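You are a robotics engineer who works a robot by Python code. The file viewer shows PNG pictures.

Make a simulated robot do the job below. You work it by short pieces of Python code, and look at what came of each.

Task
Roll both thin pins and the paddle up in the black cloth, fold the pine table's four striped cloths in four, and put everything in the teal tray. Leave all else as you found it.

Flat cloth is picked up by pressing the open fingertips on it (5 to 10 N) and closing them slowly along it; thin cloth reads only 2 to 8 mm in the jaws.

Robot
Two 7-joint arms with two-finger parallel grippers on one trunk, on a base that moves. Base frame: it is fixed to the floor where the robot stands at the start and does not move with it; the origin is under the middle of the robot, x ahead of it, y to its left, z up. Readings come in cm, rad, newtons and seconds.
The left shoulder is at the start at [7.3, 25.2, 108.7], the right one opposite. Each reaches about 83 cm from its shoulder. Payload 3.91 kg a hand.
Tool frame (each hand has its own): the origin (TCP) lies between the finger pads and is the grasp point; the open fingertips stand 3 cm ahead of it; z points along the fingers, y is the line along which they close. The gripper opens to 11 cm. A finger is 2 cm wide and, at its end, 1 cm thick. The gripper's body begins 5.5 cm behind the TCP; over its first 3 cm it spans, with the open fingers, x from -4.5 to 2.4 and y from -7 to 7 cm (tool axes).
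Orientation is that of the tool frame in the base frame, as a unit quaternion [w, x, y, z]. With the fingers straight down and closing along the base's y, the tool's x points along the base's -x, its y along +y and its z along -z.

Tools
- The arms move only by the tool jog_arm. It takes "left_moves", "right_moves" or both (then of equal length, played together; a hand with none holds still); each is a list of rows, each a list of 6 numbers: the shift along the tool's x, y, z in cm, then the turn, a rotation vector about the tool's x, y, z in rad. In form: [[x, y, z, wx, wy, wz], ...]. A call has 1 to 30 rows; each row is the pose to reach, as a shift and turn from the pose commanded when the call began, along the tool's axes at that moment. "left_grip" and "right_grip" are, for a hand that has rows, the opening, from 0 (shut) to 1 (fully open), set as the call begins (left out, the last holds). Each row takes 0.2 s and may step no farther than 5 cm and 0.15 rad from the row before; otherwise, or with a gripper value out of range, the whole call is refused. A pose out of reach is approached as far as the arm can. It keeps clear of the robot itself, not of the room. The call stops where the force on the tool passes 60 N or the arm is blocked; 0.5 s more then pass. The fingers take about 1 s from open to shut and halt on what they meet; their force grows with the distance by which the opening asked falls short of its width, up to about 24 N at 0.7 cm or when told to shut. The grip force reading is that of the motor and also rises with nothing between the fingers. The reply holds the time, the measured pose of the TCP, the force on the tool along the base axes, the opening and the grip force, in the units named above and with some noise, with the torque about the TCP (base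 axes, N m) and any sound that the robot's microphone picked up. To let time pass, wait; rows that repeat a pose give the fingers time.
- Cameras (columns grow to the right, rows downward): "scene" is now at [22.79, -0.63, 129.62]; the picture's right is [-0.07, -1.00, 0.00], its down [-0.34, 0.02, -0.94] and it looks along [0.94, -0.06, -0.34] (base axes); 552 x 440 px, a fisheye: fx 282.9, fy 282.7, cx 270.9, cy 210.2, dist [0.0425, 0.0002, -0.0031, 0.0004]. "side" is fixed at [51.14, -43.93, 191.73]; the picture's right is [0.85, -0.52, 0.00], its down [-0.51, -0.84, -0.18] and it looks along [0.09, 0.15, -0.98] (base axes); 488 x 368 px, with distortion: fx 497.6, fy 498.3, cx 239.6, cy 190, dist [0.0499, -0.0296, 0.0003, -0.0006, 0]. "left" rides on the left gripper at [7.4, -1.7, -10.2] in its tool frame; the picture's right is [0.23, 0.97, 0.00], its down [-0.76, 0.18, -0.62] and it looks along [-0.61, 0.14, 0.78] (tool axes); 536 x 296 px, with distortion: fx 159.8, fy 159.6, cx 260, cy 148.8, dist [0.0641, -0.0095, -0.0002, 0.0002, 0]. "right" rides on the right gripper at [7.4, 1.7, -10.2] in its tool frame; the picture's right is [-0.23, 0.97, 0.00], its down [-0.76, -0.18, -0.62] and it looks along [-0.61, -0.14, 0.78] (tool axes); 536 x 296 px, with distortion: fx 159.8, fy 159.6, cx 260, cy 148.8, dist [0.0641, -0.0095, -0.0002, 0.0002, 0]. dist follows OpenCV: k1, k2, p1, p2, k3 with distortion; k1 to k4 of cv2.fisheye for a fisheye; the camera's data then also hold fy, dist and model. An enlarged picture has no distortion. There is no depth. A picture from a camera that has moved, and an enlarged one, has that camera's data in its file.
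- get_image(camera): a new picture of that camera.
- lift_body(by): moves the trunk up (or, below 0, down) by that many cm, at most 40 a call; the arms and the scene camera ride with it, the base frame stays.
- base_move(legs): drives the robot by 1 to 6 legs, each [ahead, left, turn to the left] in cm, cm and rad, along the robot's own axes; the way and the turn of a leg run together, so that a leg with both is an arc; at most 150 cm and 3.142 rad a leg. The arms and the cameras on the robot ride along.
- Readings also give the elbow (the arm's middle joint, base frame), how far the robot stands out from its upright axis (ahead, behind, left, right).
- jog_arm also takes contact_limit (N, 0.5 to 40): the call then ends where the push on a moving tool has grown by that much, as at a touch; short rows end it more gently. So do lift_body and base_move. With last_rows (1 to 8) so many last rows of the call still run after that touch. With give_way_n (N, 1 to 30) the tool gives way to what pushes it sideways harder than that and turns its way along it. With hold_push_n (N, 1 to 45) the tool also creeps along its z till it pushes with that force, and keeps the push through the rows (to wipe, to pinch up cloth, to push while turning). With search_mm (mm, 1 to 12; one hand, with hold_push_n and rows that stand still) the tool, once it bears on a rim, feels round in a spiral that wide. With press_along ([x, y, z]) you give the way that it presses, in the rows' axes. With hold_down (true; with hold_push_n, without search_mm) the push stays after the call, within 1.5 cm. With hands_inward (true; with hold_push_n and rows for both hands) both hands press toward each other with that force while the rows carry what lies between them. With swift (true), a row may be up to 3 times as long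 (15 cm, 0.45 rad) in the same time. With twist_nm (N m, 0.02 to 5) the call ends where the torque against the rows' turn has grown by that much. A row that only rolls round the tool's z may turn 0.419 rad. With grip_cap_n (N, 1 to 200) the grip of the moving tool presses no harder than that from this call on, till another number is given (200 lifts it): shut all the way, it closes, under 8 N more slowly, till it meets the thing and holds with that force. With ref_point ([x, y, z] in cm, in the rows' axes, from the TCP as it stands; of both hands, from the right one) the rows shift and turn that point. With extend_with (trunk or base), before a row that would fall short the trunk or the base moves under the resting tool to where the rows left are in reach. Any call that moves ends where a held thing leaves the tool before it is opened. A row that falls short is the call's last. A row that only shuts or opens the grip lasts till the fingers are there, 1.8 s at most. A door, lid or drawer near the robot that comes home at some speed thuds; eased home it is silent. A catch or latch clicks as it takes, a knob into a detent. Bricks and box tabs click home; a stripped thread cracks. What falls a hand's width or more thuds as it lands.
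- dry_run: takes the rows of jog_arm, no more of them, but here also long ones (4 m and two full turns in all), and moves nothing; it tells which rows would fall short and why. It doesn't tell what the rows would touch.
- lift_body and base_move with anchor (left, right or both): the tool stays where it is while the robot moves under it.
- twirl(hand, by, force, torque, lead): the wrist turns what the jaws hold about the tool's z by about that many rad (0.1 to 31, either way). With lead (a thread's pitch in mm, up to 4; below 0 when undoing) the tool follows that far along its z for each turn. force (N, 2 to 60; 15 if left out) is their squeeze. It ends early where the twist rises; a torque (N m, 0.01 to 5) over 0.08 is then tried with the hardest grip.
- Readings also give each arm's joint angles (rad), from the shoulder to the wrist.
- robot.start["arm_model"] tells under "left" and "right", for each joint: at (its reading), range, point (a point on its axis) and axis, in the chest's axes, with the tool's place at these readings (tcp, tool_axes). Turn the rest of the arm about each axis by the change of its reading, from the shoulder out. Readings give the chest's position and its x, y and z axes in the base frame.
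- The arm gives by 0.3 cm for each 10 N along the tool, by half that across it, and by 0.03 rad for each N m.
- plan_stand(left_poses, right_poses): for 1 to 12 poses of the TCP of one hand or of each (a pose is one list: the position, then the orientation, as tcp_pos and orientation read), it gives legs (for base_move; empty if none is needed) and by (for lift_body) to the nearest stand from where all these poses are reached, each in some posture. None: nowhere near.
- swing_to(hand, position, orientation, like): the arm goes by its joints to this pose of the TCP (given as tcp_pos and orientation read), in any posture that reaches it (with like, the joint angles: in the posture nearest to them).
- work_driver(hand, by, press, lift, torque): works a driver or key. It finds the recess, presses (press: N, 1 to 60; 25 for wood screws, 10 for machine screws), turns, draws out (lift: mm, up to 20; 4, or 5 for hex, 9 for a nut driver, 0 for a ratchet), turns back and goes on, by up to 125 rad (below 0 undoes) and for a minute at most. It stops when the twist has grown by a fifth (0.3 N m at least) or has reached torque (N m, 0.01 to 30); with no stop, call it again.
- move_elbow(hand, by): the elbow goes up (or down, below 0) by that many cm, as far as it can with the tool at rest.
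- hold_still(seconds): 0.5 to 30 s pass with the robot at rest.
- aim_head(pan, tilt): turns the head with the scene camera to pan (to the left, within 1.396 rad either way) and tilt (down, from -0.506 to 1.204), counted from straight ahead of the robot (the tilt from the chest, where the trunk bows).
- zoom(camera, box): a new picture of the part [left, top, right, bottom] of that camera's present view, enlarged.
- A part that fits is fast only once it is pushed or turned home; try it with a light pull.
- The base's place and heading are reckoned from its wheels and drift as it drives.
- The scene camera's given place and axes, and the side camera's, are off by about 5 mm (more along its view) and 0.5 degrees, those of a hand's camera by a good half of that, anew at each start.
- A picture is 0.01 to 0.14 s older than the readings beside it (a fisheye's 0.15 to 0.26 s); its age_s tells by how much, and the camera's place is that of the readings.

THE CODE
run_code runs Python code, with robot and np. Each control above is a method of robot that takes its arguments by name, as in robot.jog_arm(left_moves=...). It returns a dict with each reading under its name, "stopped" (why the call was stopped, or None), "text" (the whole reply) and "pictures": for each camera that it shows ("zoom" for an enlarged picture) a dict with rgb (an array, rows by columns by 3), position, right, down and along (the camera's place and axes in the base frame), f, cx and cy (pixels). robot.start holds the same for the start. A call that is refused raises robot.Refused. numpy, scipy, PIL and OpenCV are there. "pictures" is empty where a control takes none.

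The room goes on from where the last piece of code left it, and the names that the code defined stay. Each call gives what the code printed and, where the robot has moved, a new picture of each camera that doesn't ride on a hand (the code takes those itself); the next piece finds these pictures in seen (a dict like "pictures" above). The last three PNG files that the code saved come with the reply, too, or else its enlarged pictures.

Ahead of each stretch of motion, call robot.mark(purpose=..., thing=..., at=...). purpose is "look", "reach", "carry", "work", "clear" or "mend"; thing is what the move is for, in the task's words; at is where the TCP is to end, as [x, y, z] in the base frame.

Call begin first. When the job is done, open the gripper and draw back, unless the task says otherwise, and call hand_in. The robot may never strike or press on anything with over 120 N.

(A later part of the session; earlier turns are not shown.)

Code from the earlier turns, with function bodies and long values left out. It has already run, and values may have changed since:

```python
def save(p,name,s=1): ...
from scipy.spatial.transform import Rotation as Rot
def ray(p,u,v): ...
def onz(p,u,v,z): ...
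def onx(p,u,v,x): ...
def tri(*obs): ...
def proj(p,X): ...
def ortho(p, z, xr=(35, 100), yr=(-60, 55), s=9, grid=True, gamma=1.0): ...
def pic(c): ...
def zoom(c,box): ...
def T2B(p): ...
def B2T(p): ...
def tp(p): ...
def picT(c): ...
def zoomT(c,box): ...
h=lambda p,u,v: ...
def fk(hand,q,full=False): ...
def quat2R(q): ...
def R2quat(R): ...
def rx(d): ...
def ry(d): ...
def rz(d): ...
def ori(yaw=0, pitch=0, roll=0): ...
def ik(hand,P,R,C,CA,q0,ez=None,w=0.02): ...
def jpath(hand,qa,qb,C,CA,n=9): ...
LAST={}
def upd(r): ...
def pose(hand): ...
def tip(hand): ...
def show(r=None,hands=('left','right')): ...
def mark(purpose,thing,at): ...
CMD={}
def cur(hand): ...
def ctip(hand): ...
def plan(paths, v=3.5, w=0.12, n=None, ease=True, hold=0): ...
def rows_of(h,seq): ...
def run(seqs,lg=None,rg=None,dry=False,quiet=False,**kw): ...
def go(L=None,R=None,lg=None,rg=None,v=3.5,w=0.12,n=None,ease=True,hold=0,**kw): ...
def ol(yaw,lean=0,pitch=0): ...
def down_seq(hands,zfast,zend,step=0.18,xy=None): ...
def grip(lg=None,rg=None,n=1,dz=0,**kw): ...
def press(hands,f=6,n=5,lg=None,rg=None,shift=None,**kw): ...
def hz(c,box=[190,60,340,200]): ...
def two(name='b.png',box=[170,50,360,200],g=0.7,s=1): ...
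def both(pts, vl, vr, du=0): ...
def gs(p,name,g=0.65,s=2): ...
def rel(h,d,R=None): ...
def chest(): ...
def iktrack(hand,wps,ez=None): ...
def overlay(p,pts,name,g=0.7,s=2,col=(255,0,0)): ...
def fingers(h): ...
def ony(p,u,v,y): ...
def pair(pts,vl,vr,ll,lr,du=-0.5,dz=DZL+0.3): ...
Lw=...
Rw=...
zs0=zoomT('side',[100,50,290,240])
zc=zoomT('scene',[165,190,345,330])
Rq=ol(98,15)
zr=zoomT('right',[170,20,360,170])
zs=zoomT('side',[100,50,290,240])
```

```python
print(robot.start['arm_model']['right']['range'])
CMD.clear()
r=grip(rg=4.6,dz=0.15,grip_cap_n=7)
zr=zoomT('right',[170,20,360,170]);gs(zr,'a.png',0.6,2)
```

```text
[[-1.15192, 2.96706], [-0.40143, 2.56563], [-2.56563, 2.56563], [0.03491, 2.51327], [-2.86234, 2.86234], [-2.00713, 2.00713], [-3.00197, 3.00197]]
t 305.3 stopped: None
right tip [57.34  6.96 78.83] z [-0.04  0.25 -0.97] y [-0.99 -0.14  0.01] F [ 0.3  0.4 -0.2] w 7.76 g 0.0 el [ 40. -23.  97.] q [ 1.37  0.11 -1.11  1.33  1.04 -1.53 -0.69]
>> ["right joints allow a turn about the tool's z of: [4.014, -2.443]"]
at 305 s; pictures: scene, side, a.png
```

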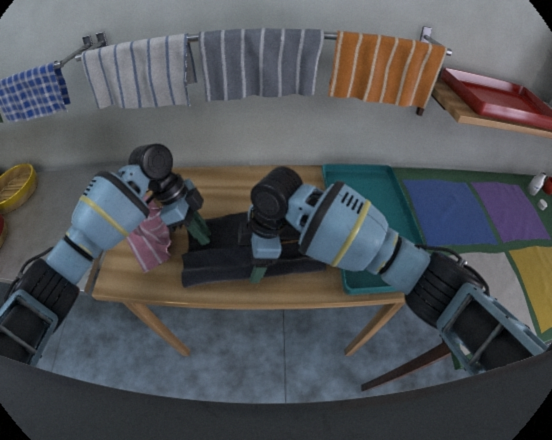

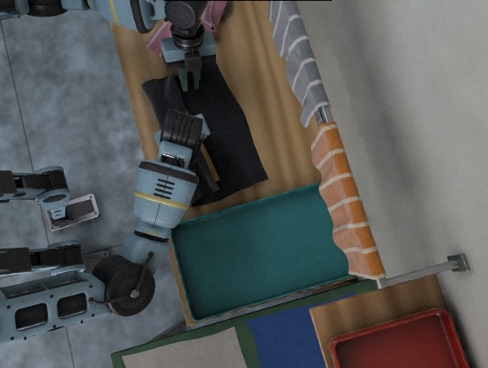

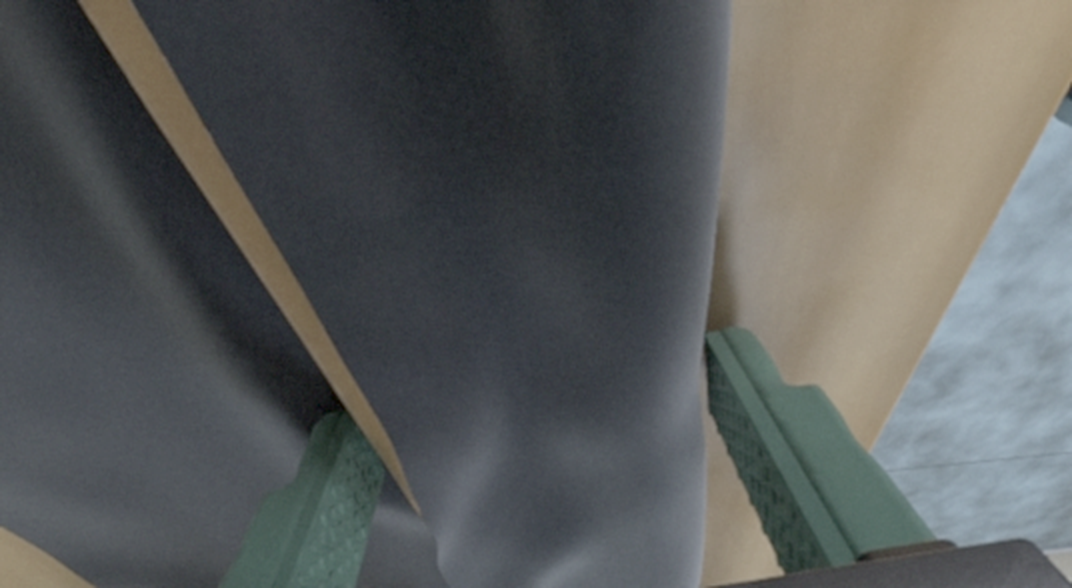

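```python
r=grip(rg=4.6,grip_cap_n=7)
P0,R0=cur('right');print(LAST['right_width'])
ax=np.array([-np.sin(np.radians(8)),np.cos(np.radians(8)),0]);piv=tip('right')+np.array([3.5,0.5,0.6])
def tilt(a):
    Q=Rot.from_rotvec(ax*np.radians(a)).as_matrix();return (piv+Q@(P0-piv),Q@R0)
print(tilt(10)[0]+3*tilt(10)[1][:,2]+3.5*tilt(10)[1][:,1])
r=run({'right':[tilt(a) for a in (1.5,3,4.5,6,7.5,9,9)]},rg=4.6,grip_cap_n=7)
zr=zoomT('right',[170,20,360,170]);gs(zr,'a.png',0.6,2)
zc=zoomT('scene',[165,190,345,330]);gs(zc,'c.png',0.55,2)
gs(zoomT('left',[130,0,380,170]),'b.png',0.55,2)
```

```text
t 307.8 stopped: None
right tip [57.32  6.98 78.87] z [-0.04  0.25 -0.97] y [-0.99 -0.14  0.01] F [-0.1  0.7  1.2] w 7.09 g 5.1 el [ 40. -23.  97.] q [ 1.37  0.11 -1.11  1.33  1.04 -1.53 -0.68]
>> ["right joints allow a turn about the tool's z of: [4.014, -2.443]"]
7.09
[53.79  6.45 79.99]
t 309.6 stopped: None
right tip [57.23  6.92 79.44] z [-0.19  0.23 -0.95] y [-0.98 -0.14  0.16] F [ 0.1  0.7 -0.1] w 5.79 g 5.5 el [ 41. -21.  99.] q [ 1.42  0.04 -1.08  1.16  1.15 -1.62 -0.75]
>> ["right joints allow a turn about the tool's z of: [4.014, -2.269]"]
at 310 s; pictures: scene, side, a.png, c.png, b.png
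```

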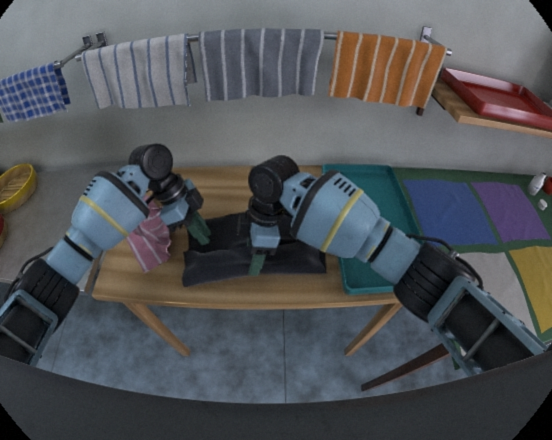

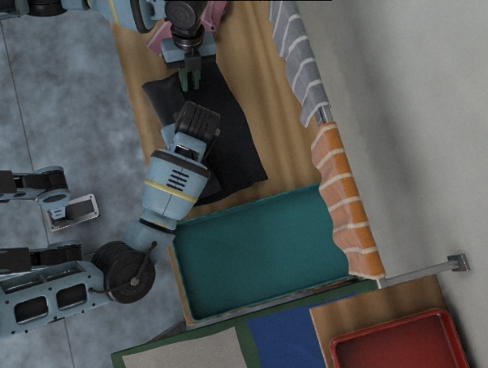

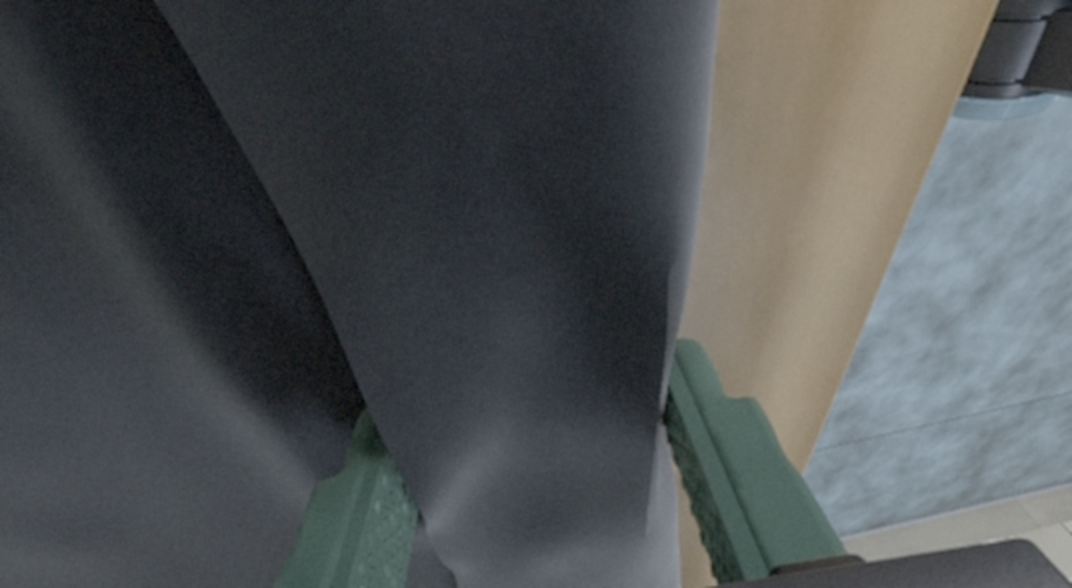

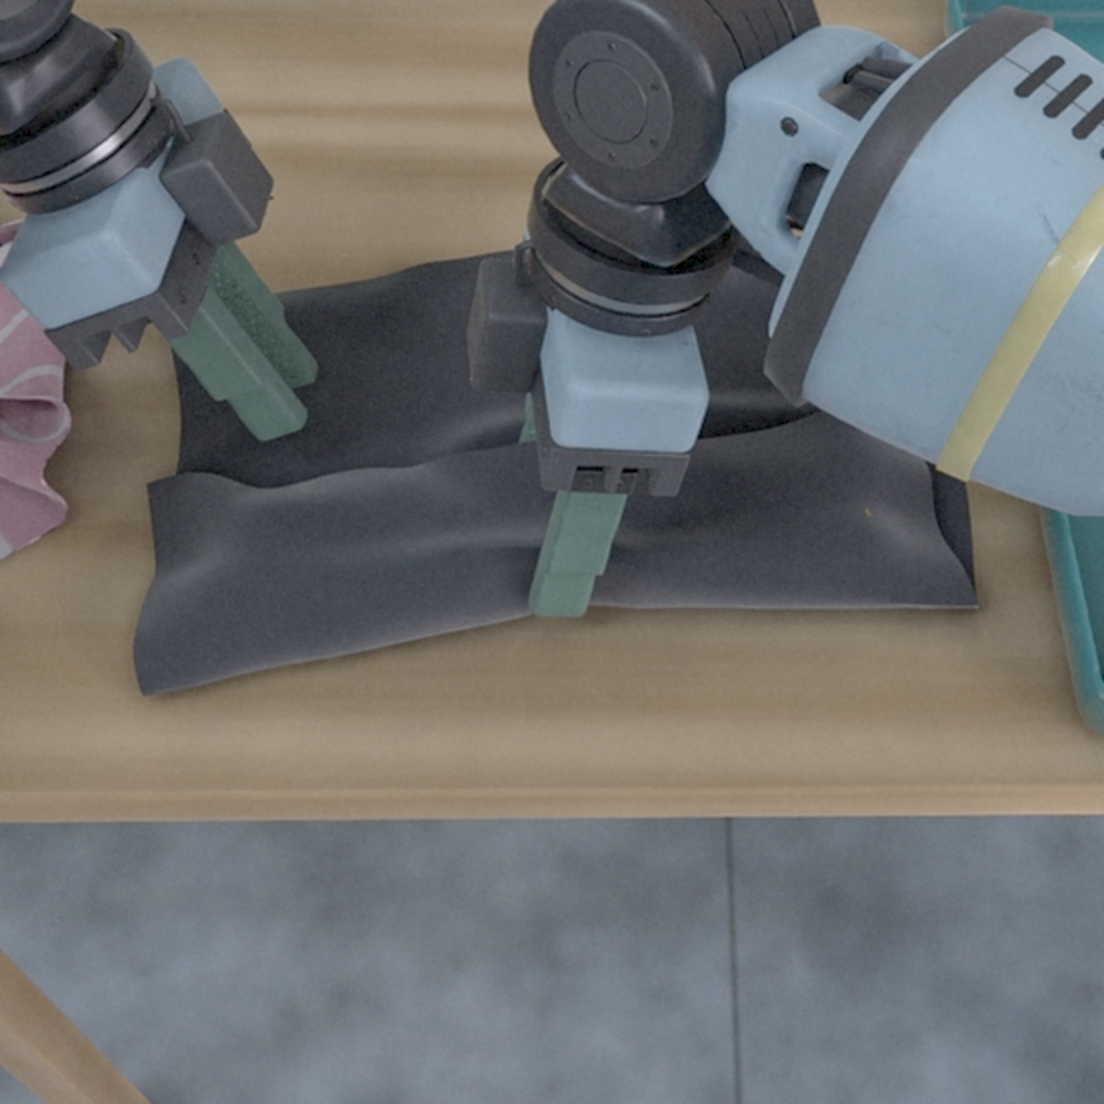

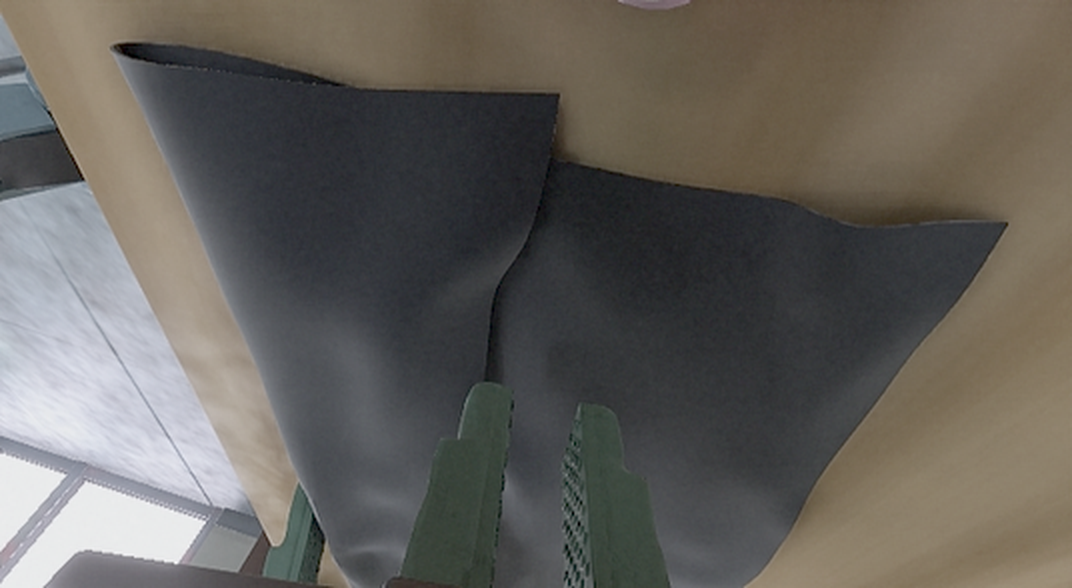

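```python
zs=zoomT('side',[130,60,250,220]);gs(zs,'a.png',0.5,2)
gs(zoomT('right',[120,0,400,150]),'b.png',0.55,2)
save(ortho(zs,79.8,(42,80),(-14,30),18,gamma=0.5),'c.png')
```

```text
at 310 s; pictures: a.png, b.png, c.png
```

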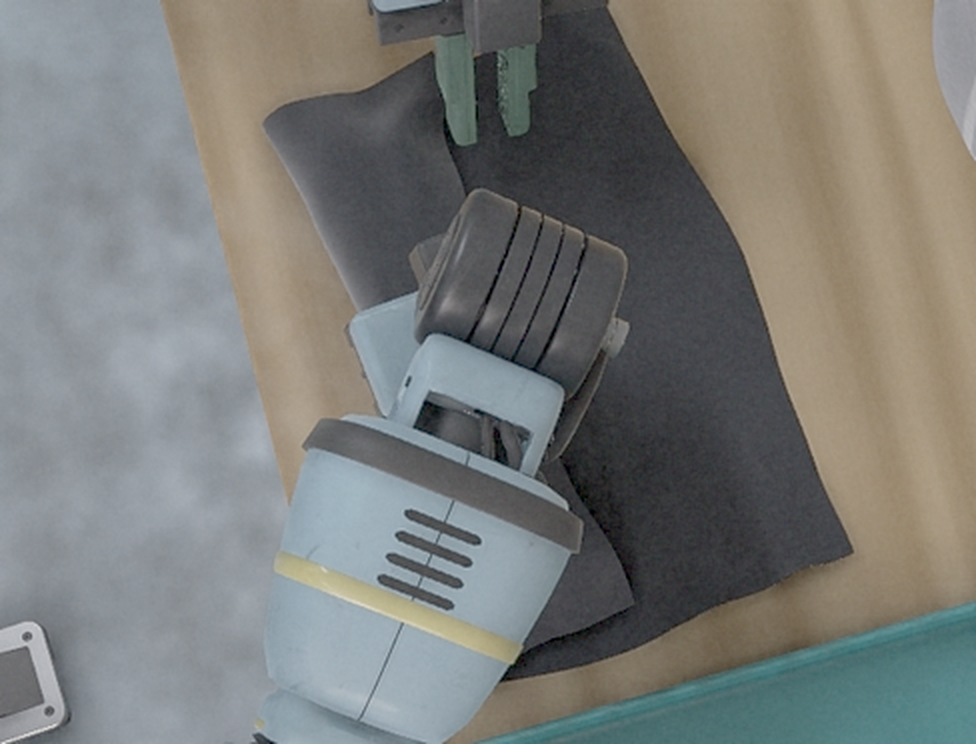

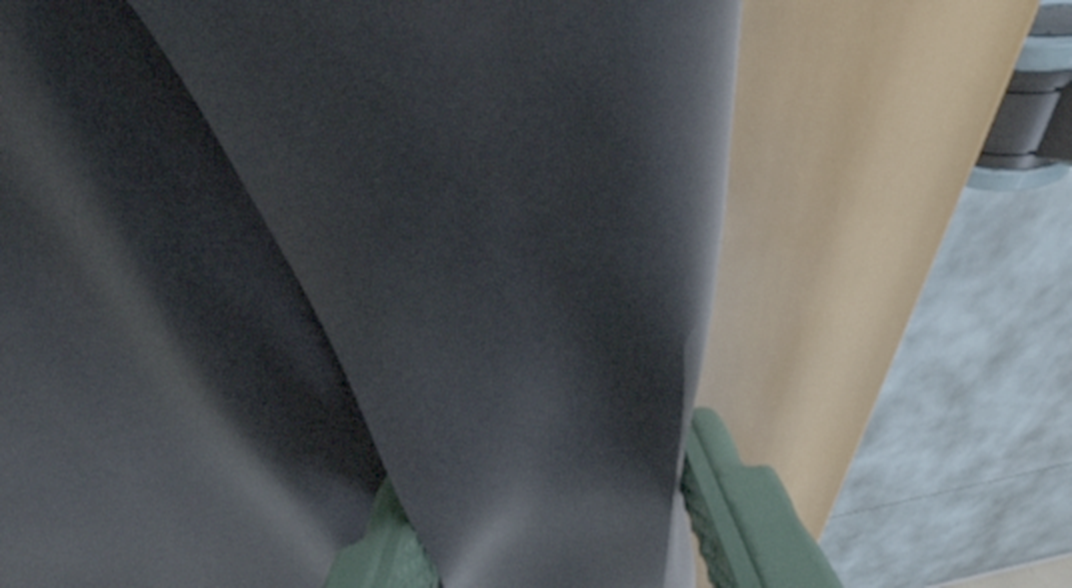

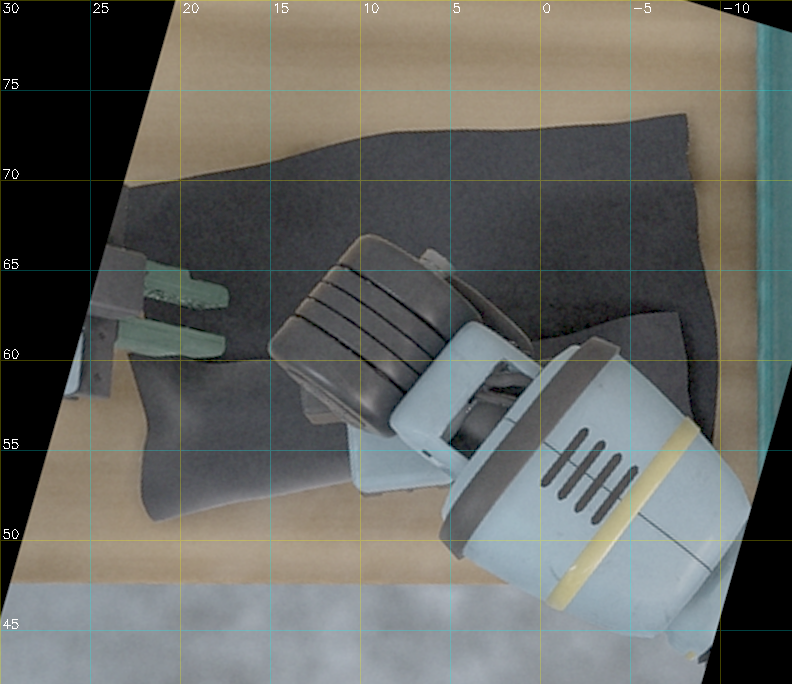

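```python
r=run({'right':[tilt(a) for a in (10.5,12,12,12)]},rg=4.6,grip_cap_n=7)
zr=zoomT('right',[120,0,400,150]);gs(zr,'a.png',0.6,2)
zc=zoomT('scene',[165,190,345,330]);gs(zc,'c.png',0.55,2)
```

```text
t 310.6 stopped: None
right tip [57.24  6.88 79.57] z [-0.24  0.22 -0.94] y [-0.97 -0.14  0.22] F [ 0.5  0.9 -0.8] w 5.7 g 6.9 el [ 41. -20.  99.] q [ 1.43  0.02 -1.07  1.08  1.18 -1.65 -0.77]
>> ["right joints allow a turn about the tool's z of: [4.014, -2.269]"]
at 311 s; pictures: scene, side, a.png, c.png
```

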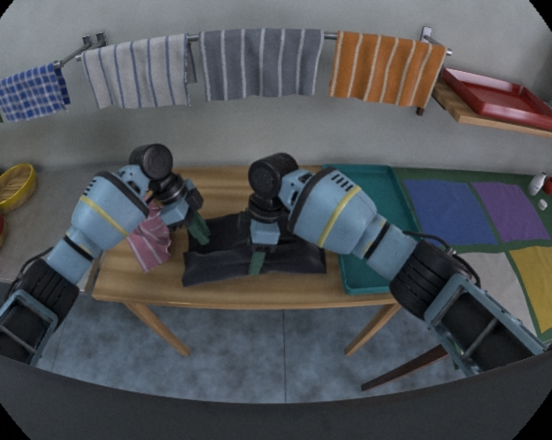

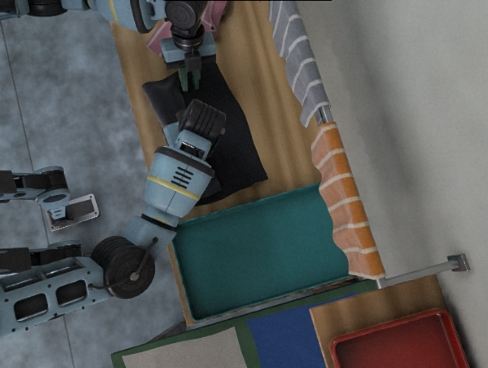

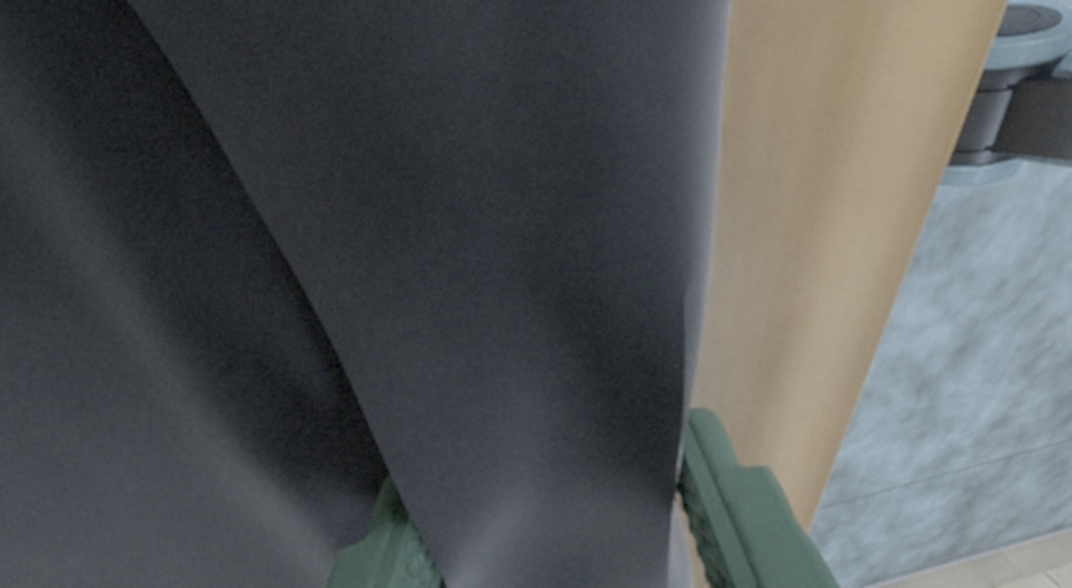

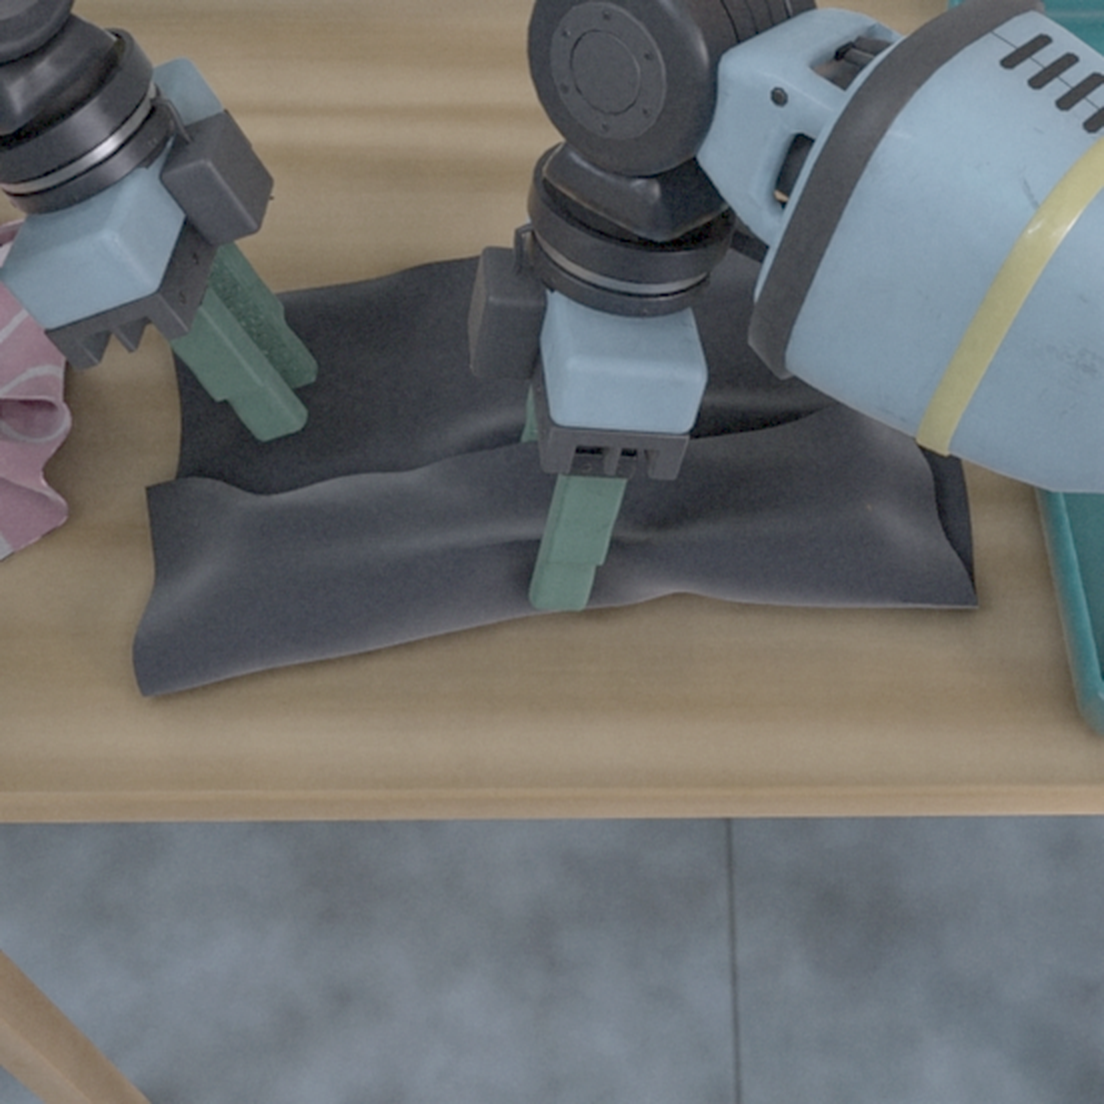

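```python
r=run({'right':[tilt(a) for a in (10,7.5,5,2.5,0.5)]},rg=4.6,grip_cap_n=7)
r=grip(rg=7.2,grip_cap_n=200)
mark('reach','black cloth',[70,-5,84])
r=go(R=[rel('right',[0.1,-0.8,3.8]),([63,1,84.5],ol(70,15)),([69.5,-4.2,83.0],ol(25,18))],v=3,rg=7.2)
zc=zoomT('scene',[165,180,345,320]);gs(zc,'c.png',0.55,2)
zs=zoomT('side',[100,50,290,240]);save(ortho(zs,79.6,(42,80),(-14,30),18,gamma=0.5),'a.png')
two('b.png',box=[100,0,420,200],s=1)
```

```text
t 312.2 stopped: None
right tip [57.24  6.94 78.9 ] z [-0.05  0.25 -0.97] y [-0.99 -0.14  0.02] F [-0.5  0.3  1.9] w 5.81 g 7.2 el [ 40. -23.  97.] q [ 1.37  0.11 -1.1   1.33  1.04 -1.54 -0.69]
>> ["right joints allow a turn about the tool's z of: [4.014, -2.443]"]
t 312.8 stopped: None
right tip [57.35  6.91 78.87] z [-0.05  0.25 -0.97] y [-0.99 -0.14  0.02] F [ 0.5  0.7 -0.2] w 7.22 g 0.0 el [ 40. -23.  97.] q [ 1.37  0.11 -1.1   1.32  1.04 -1.54 -0.69]
>> ["right joints allow a turn about the tool's z of: [4.014, -2.443]"]
t 316.1 stopped: None
right tip [69.54 -4.22 83.09] z [ 0.28  0.13 -0.95] y [-0.42  0.91 -0.  ] F [ 0.6  0.5 -0.4] w 7.22 g 0.0 el [ 40. -27.  98.] q [ 1.37  0.2  -0.89  1.31  0.71 -1.53  0.34]
>> ["right joints allow a turn about the tool's z of: [3.142, -3.491]"]
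at 316 s; pictures: scene, side, c.png, a.png, b.png
```

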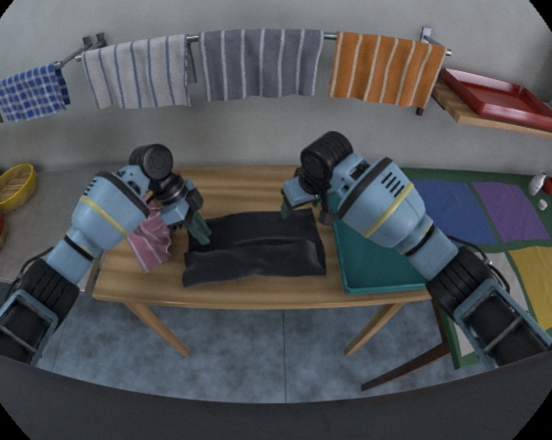

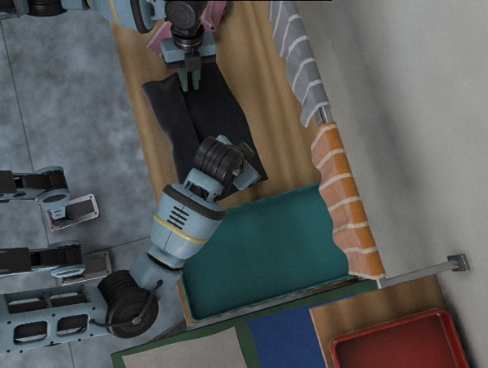

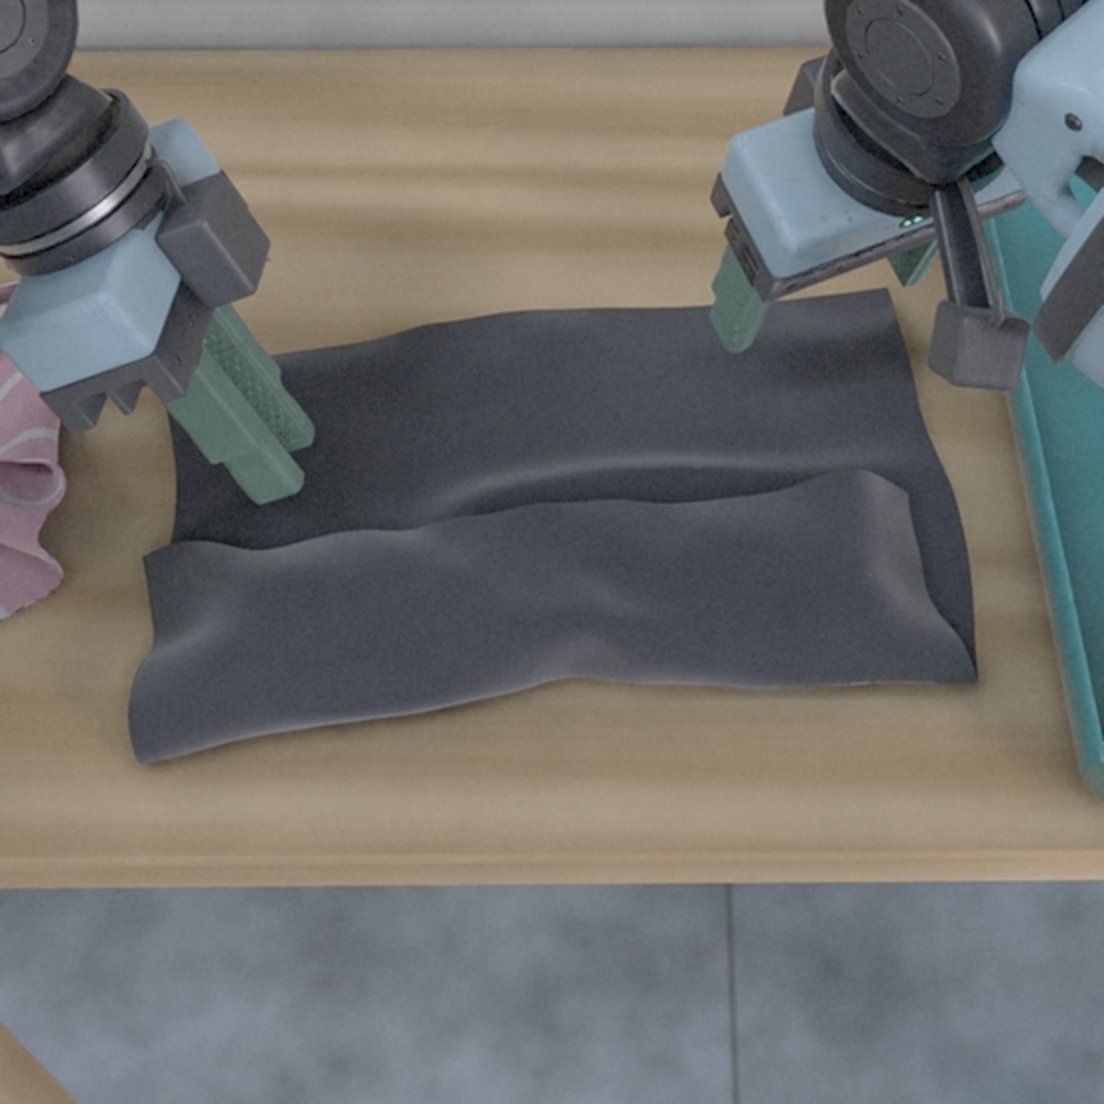

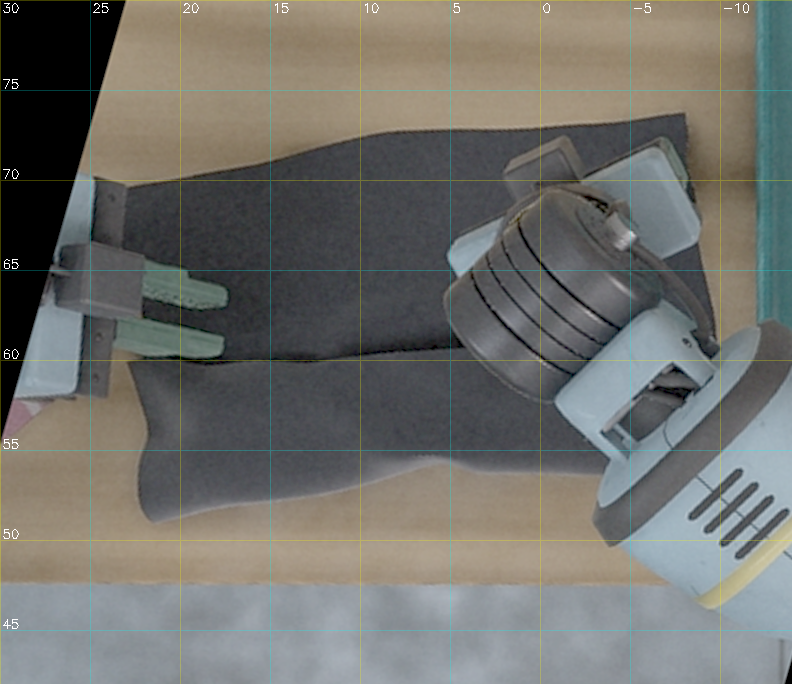

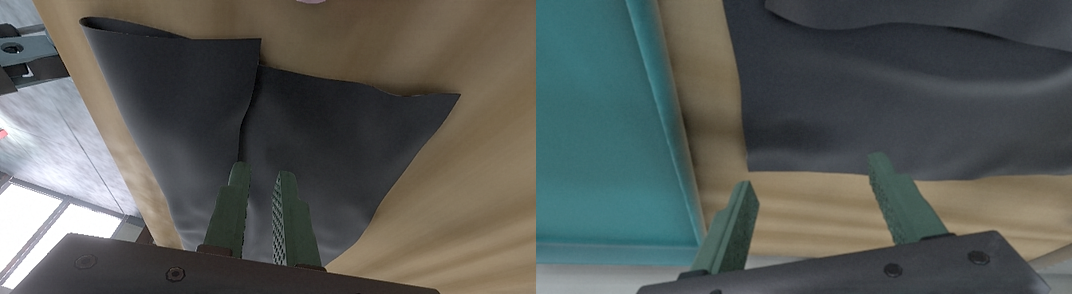

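```python
mark('reach','black cloth',[72.3,-3.3,81.5])
r=go(L=[([65,19,82.6],ol(-55,18,0)),([68.5,19.7,82.0],ol(-5,13)),([69.5,19.7,79.6],ol(10,12))],
     R=[([71,-3.8,83],ol(18,16)),([72.5,-3.3,82.0],ol(9,13)),([72.9,-3.2,80.3],ol(6,12))],lg=3.4,rg=3.4)
zl=zoomT('left',[180,50,350,190]);zr=zoomT('right',[180,50,350,190])
gs(zl,'a.png',0.55,2);gs(zr,'b.png',0.55,2)
```

```text
t 319.9 stopped: None
left tip [69.47 19.72 79.69] z [ 0.21  0.03 -0.98] y [-0.18  0.98 -0.01] F [-0.2 -0.1  0.4] w 3.38 g 0.0 el [38. 34. 96.] q [ 1.27  0.23 -0.69  1.25  0.52 -1.67  0.72]
right tip [72.89 -3.25 80.43] z [ 0.21  0.02 -0.98] y [-0.1  1.   0. ] F [ 0.5  0.5 -0.4] w 3.41 g 0.0 el [ 42. -20. 101.] q [ 1.48  0.   -0.87  0.87  0.62 -1.49  0.52]
>> ["left joints allow a turn about the tool's z of: [4.014, -2.793]", "right joints allow a turn about the tool's z of: [2.793, -3.665]"]
at 320 s; pictures: scene, side, a.png, b.png
```

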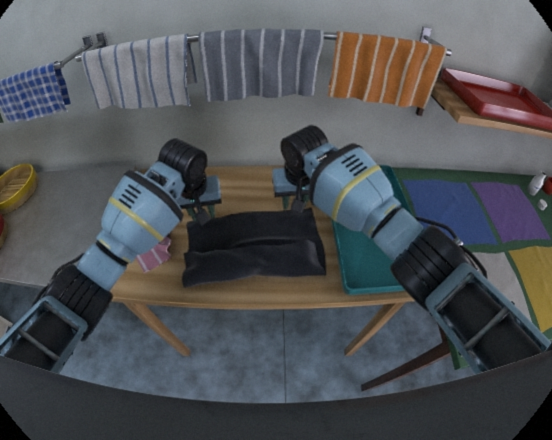

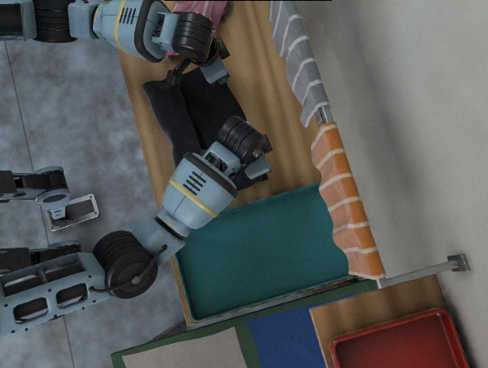

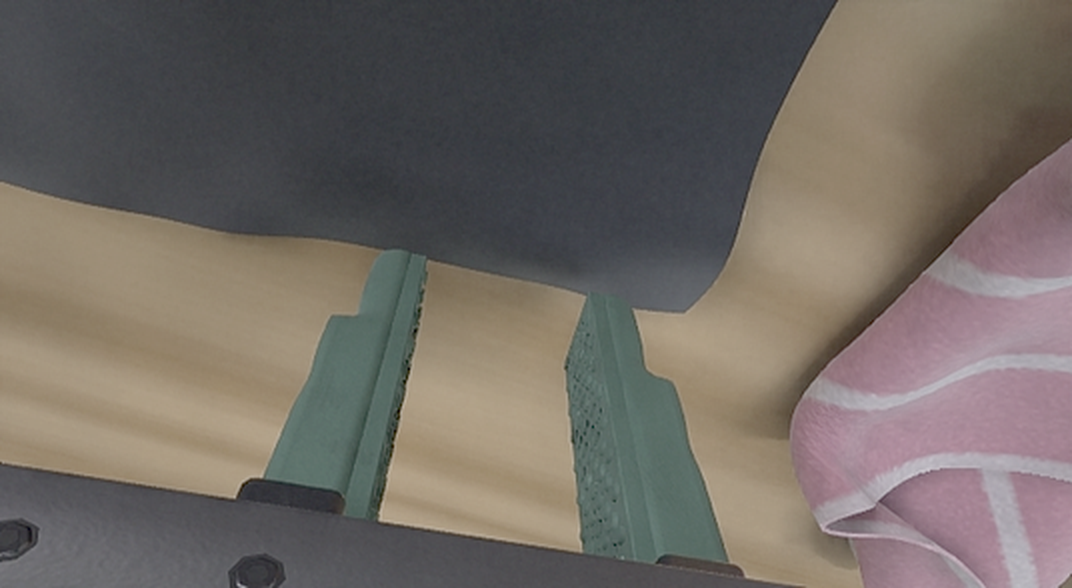

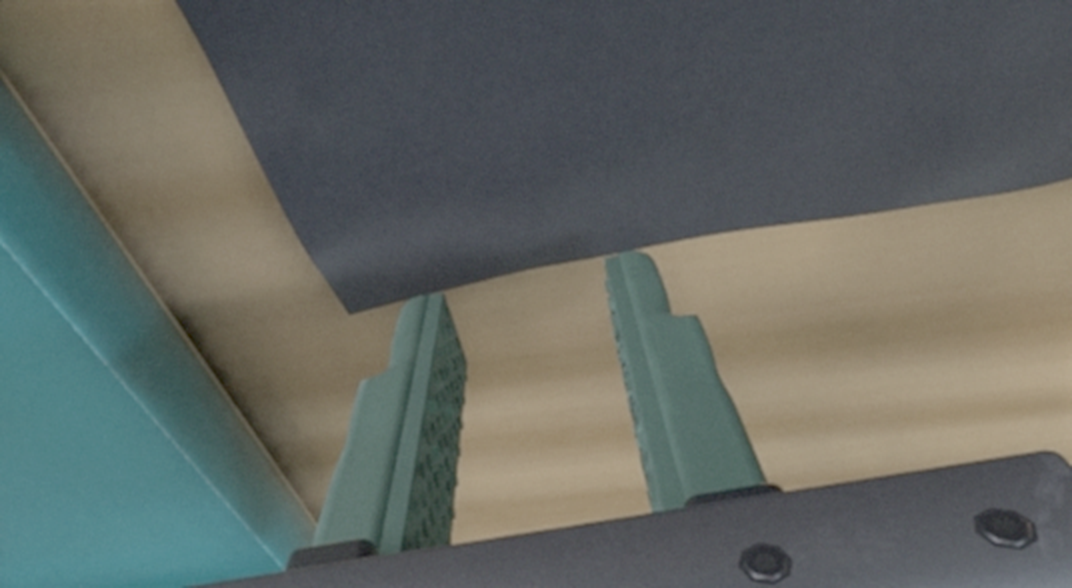

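```python
for x,y in [(420,258),(590,293),(686,312)]: print('L',onz(zl,x/2,y/2,77.75))
for x,y in [(350,313),(440,292),(610,257)]: print('R',onz(zr,x/2,y/2,78.4))
eL=(onz(zl,210,129,77.75)+onz(zl,295,146.5,77.75))/2;eR=(onz(zr,220,146,78.4)+onz(zr,305,128.5,78.4))/2
xyL=[eL[0]-0.45,19.6];xyR=[eR[0]-0.45,-3.2];print(xyL,xyR)
r=go(L=[(xyL+[78.3],ol(10,12))],R=[(xyR+[79.0],ol(6,12))],n=3)
r=press(['left','right'],6,4)
r=press(['left','right'],6,7,lg=0,rg=0,shift={'left':[0.25,-1.5,0],'right':[-0.15,1.5,0]},grip_cap_n=200)
two('b.png',box=[190,50,340,170],s=1)
zc=zoomT('scene',[165,180,345,320]);gs(zc,'c.png',0.55,2)
```

```text
L [70.63 17.56 77.75]
L [69.82 21.8  77.75]
L [69.31 24.32 77.75]
R [74.23 -7.62 78.4 ]
R [73.93 -5.18 78.4 ]
R [73.54 -0.85 78.4 ]
[np.float64(69.77514471069163), 19.6] [np.float64(73.2827079011586), -3.2]
t 320.8 stopped: None
left tip [69.78 19.62 78.37] z [ 0.21  0.03 -0.98] y [-0.18  0.98 -0.  ] F [-0.3 -0.2  0.2] w 3.38 g 0.1 el [38. 33. 96.] q [ 1.26  0.21 -0.69  1.21  0.5  -1.63  0.71]
right tip [73.33 -3.28 79.12] z [ 0.21  0.02 -0.98] y [-0.1  1.   0. ] F [ 0.4  0.4 -0.5] w 3.41 g 0.0 el [ 42. -19. 101.] q [ 1.48 -0.02 -0.87  0.8   0.62 -1.44  0.5 ]
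>> ["left joints allow a turn about the tool's z of: [4.014, -2.793]", "right joints allow a turn about the tool's z of: [2.793, -3.665]"]
t 321.9 stopped: None
left tip [69.77 19.61 77.83] z [ 0.21  0.04 -0.98] y [-0.18  0.98 -0.  ] F [-0.2  0.6  7.1] w 3.39 g 0.5 el [38. 33. 96.] q [ 1.26  0.21 -0.7   1.2   0.5  -1.61  0.7 ]
right tip [73.31 -3.28 78.43] z [ 0.21  0.02 -0.98] y [-0.1  1.   0. ] F [-0.1 -0.8  7.3] w 3.41 g 0.1 el [ 42. -19. 101.] q [ 1.47 -0.03 -0.87  0.77  0.61 -1.42  0.49]
>> ["left joints allow a turn about the tool's z of: [4.014, -2.793]", "right joints allow a turn about the tool's z of: [2.793, -3.665]"]
t 323.7 stopped: None
left tip [70.02 18.11 77.82] z [ 0.21  0.04 -0.98] y [-0.18  0.98  0.  ] F [-1.1  1.4  6.4] w 0.14 g 1.5 el [39. 32. 96.] q [ 1.27  0.17 -0.71  1.16  0.48 -1.61  0.72]
right tip [73.18 -1.78 78.41] z [ 0.21  0.02 -0.98] y [-0.1   0.99  0.  ] F [ 1.  -0.9  4.2] w 0.19 g 23.6 el [ 42. -18. 101.] q [ 1.48 -0.06 -0.88  0.74  0.6  -1.41  0.5 ]
>> ["left joints allow a turn about the tool's z of: [4.014, -2.793]", "right joints allow a turn about the tool's z of: [2.793, -3.665]"]
at 324 s; pictures: scene, side, b.png, c.png
```

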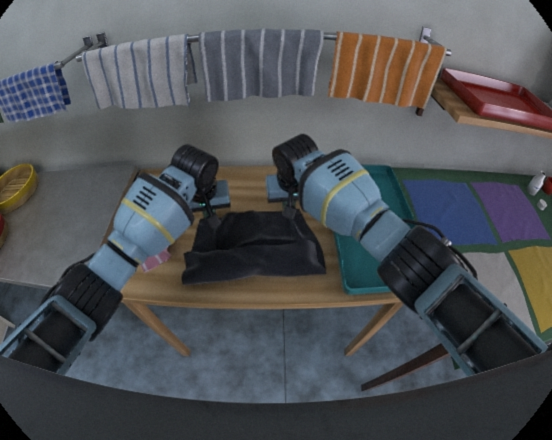

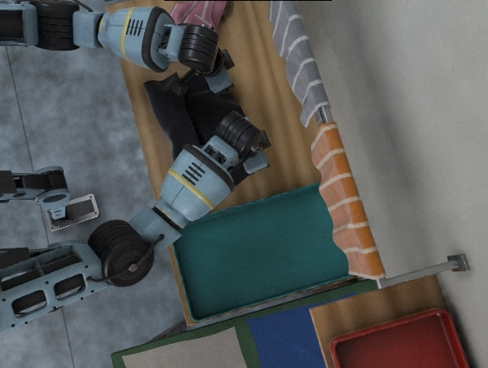

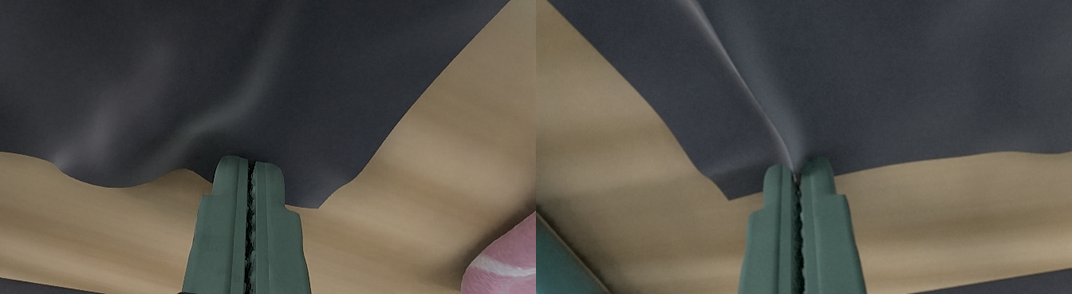

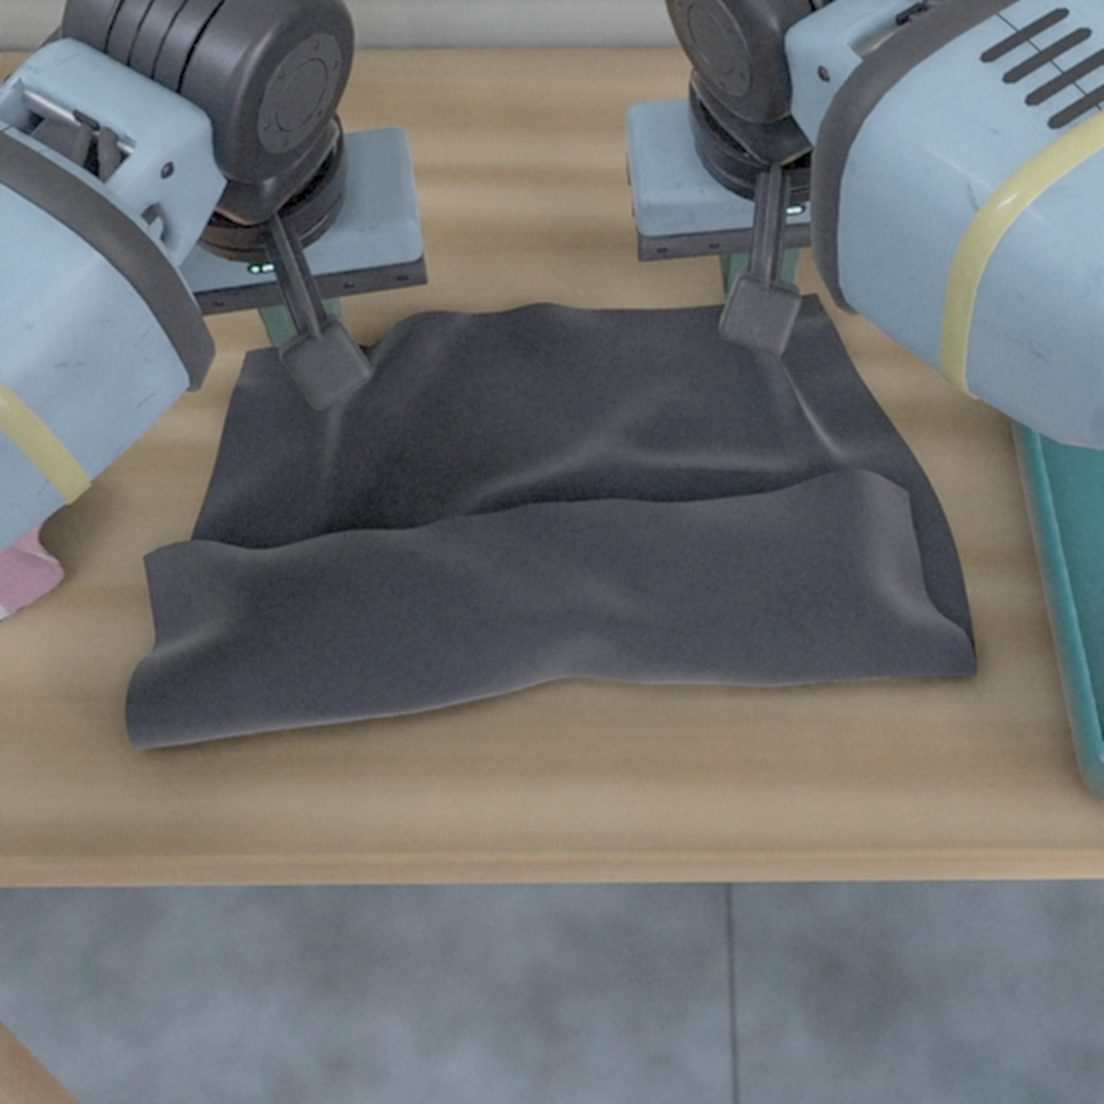

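```python
r=grip(lg=0,grip_cap_n=200)
zl=zoomT('left',[190,60,320,160]);gs(zl,'a.png',0.55,2)
```

```text
t 324.1 stopped: None
left tip [70.02 18.09 77.82] z [ 0.21  0.04 -0.98] y [-0.18  0.98  0.  ] F [-1.2  1.2  6. ] w 0.13 g 1.7 el [39. 32. 96.] q [ 1.27  0.17 -0.71  1.16  0.48 -1.61  0.72]
>> ["left joints allow a turn about the tool's z of: [4.014, -2.793]"]
at 324 s; pictures: scene, side, a.png
```

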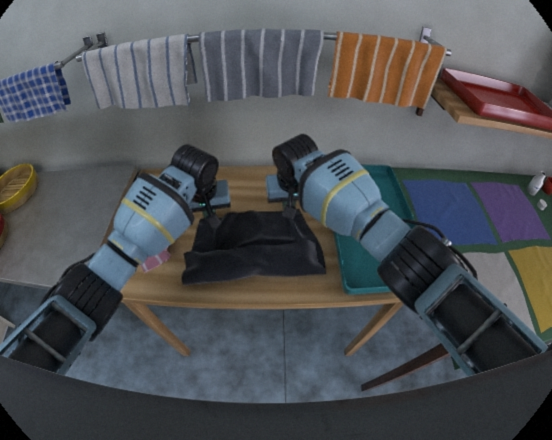

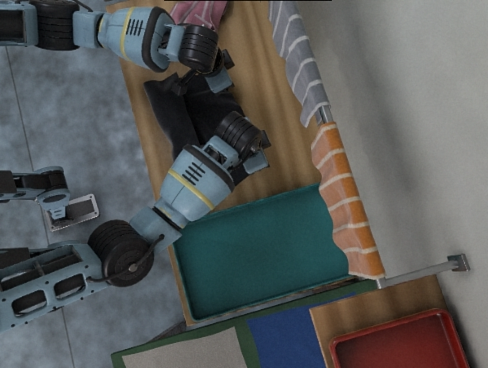

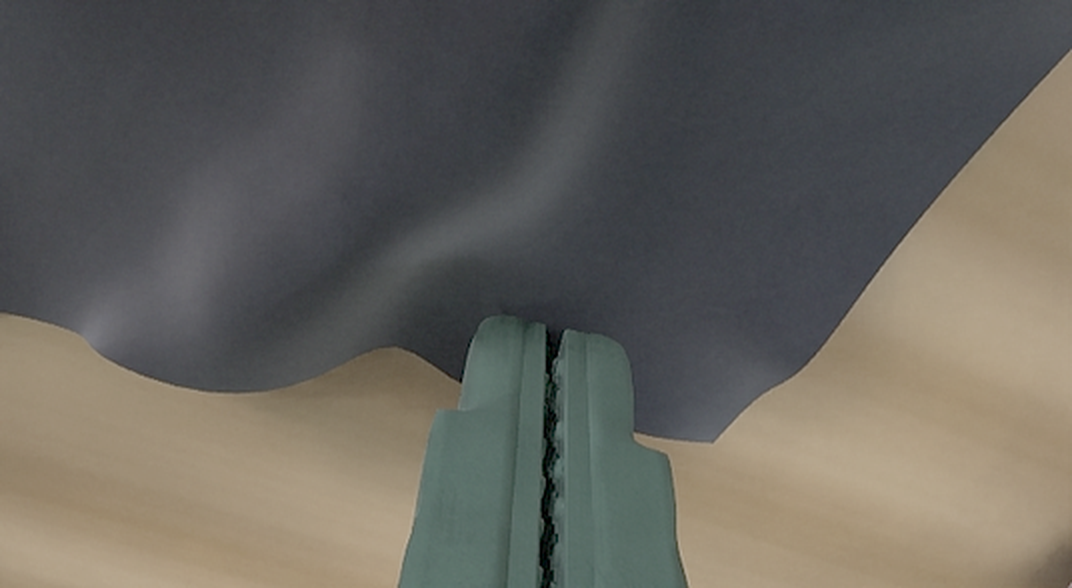

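```python
print([k for k in LAST if 'torque' in k])
T0=B2T(LAST['left_wrist_torque']) if 'left_wrist_torque' in LAST else None;print(T0)
mark('mend','black cloth',[69.3,19,80.8])
P,R_=cur('left')
r=run({'left':[(P+np.array([-0.25,1.0,0])*min(1,(i+1)/3),R_) for i in range(4)]},lg=4.6)
print(r['text'][:900])
zl=zoomT('left',[180,50,350,190]);gs(zl,'a.png',0.55,2)
```

```text
[]
None
t 325.0 stopped: None
left tip [69.76 18.97 77.86] z [ 0.21  0.03 -0.98] y [-0.17  0.99 -0.  ] F [ 0.2 -1.4  4.7] w 4.58 g 0.0 el [38. 33. 95.] q [ 1.26  0.2  -0.7   1.2   0.49 -1.61  0.71]
>> ["left joints allow a turn about the tool's z of: [4.014, -2.793]"]
time: 325.0
left_tcp_pos: [71.65, -0.41, 80.79]
left_orientation: [0.108, 0.05, 0.993, -0.007]
left_wrist_force: [-0.2, -1.4, 4.7]
left_moment: [0.11, -0.04, 0.0]
left_width: 4.58
left_grip_force: 0.0
left_joint angles: [1.257, 0.201, -0.7, 1.199, 0.49, -1.611, 0.709]
left_elbow: [45.61, 21.3, 95.41]
right_tcp_pos: [69.37, -21.3, 81.34]
right_orientation: [0.108, 0.084, 0.991, -0.008]
right_wrist_force: [0.6, -0.5, 4.1]
right_moment: [-0.08, 0.04, -0.01]
right_width: 0.19
right_grip_force: 24.3
right_joint angles: [1.48, -0.061, -0.874, 0.744, 0.602, -1.408, 0.503]
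right_elbow: [35.61, -28.61, 101.31]
left joints allow a turn about the tool's z of: [4.014, -2.793]
trunk travel left (down, up): [-42.1, 9.3]
robot x, y, heading: [7.19, 0.95, -0.269]
stands out: [69.0, 28.0, 38.0, 32.0]
chest position: [10.82, -0.07, 116.81]
chest axes: [[0.8767, -0.2447, -0.4142], [0.2689, 0.9632, 0.0002],
at 325 s; pictures: scene, side, a.png
```

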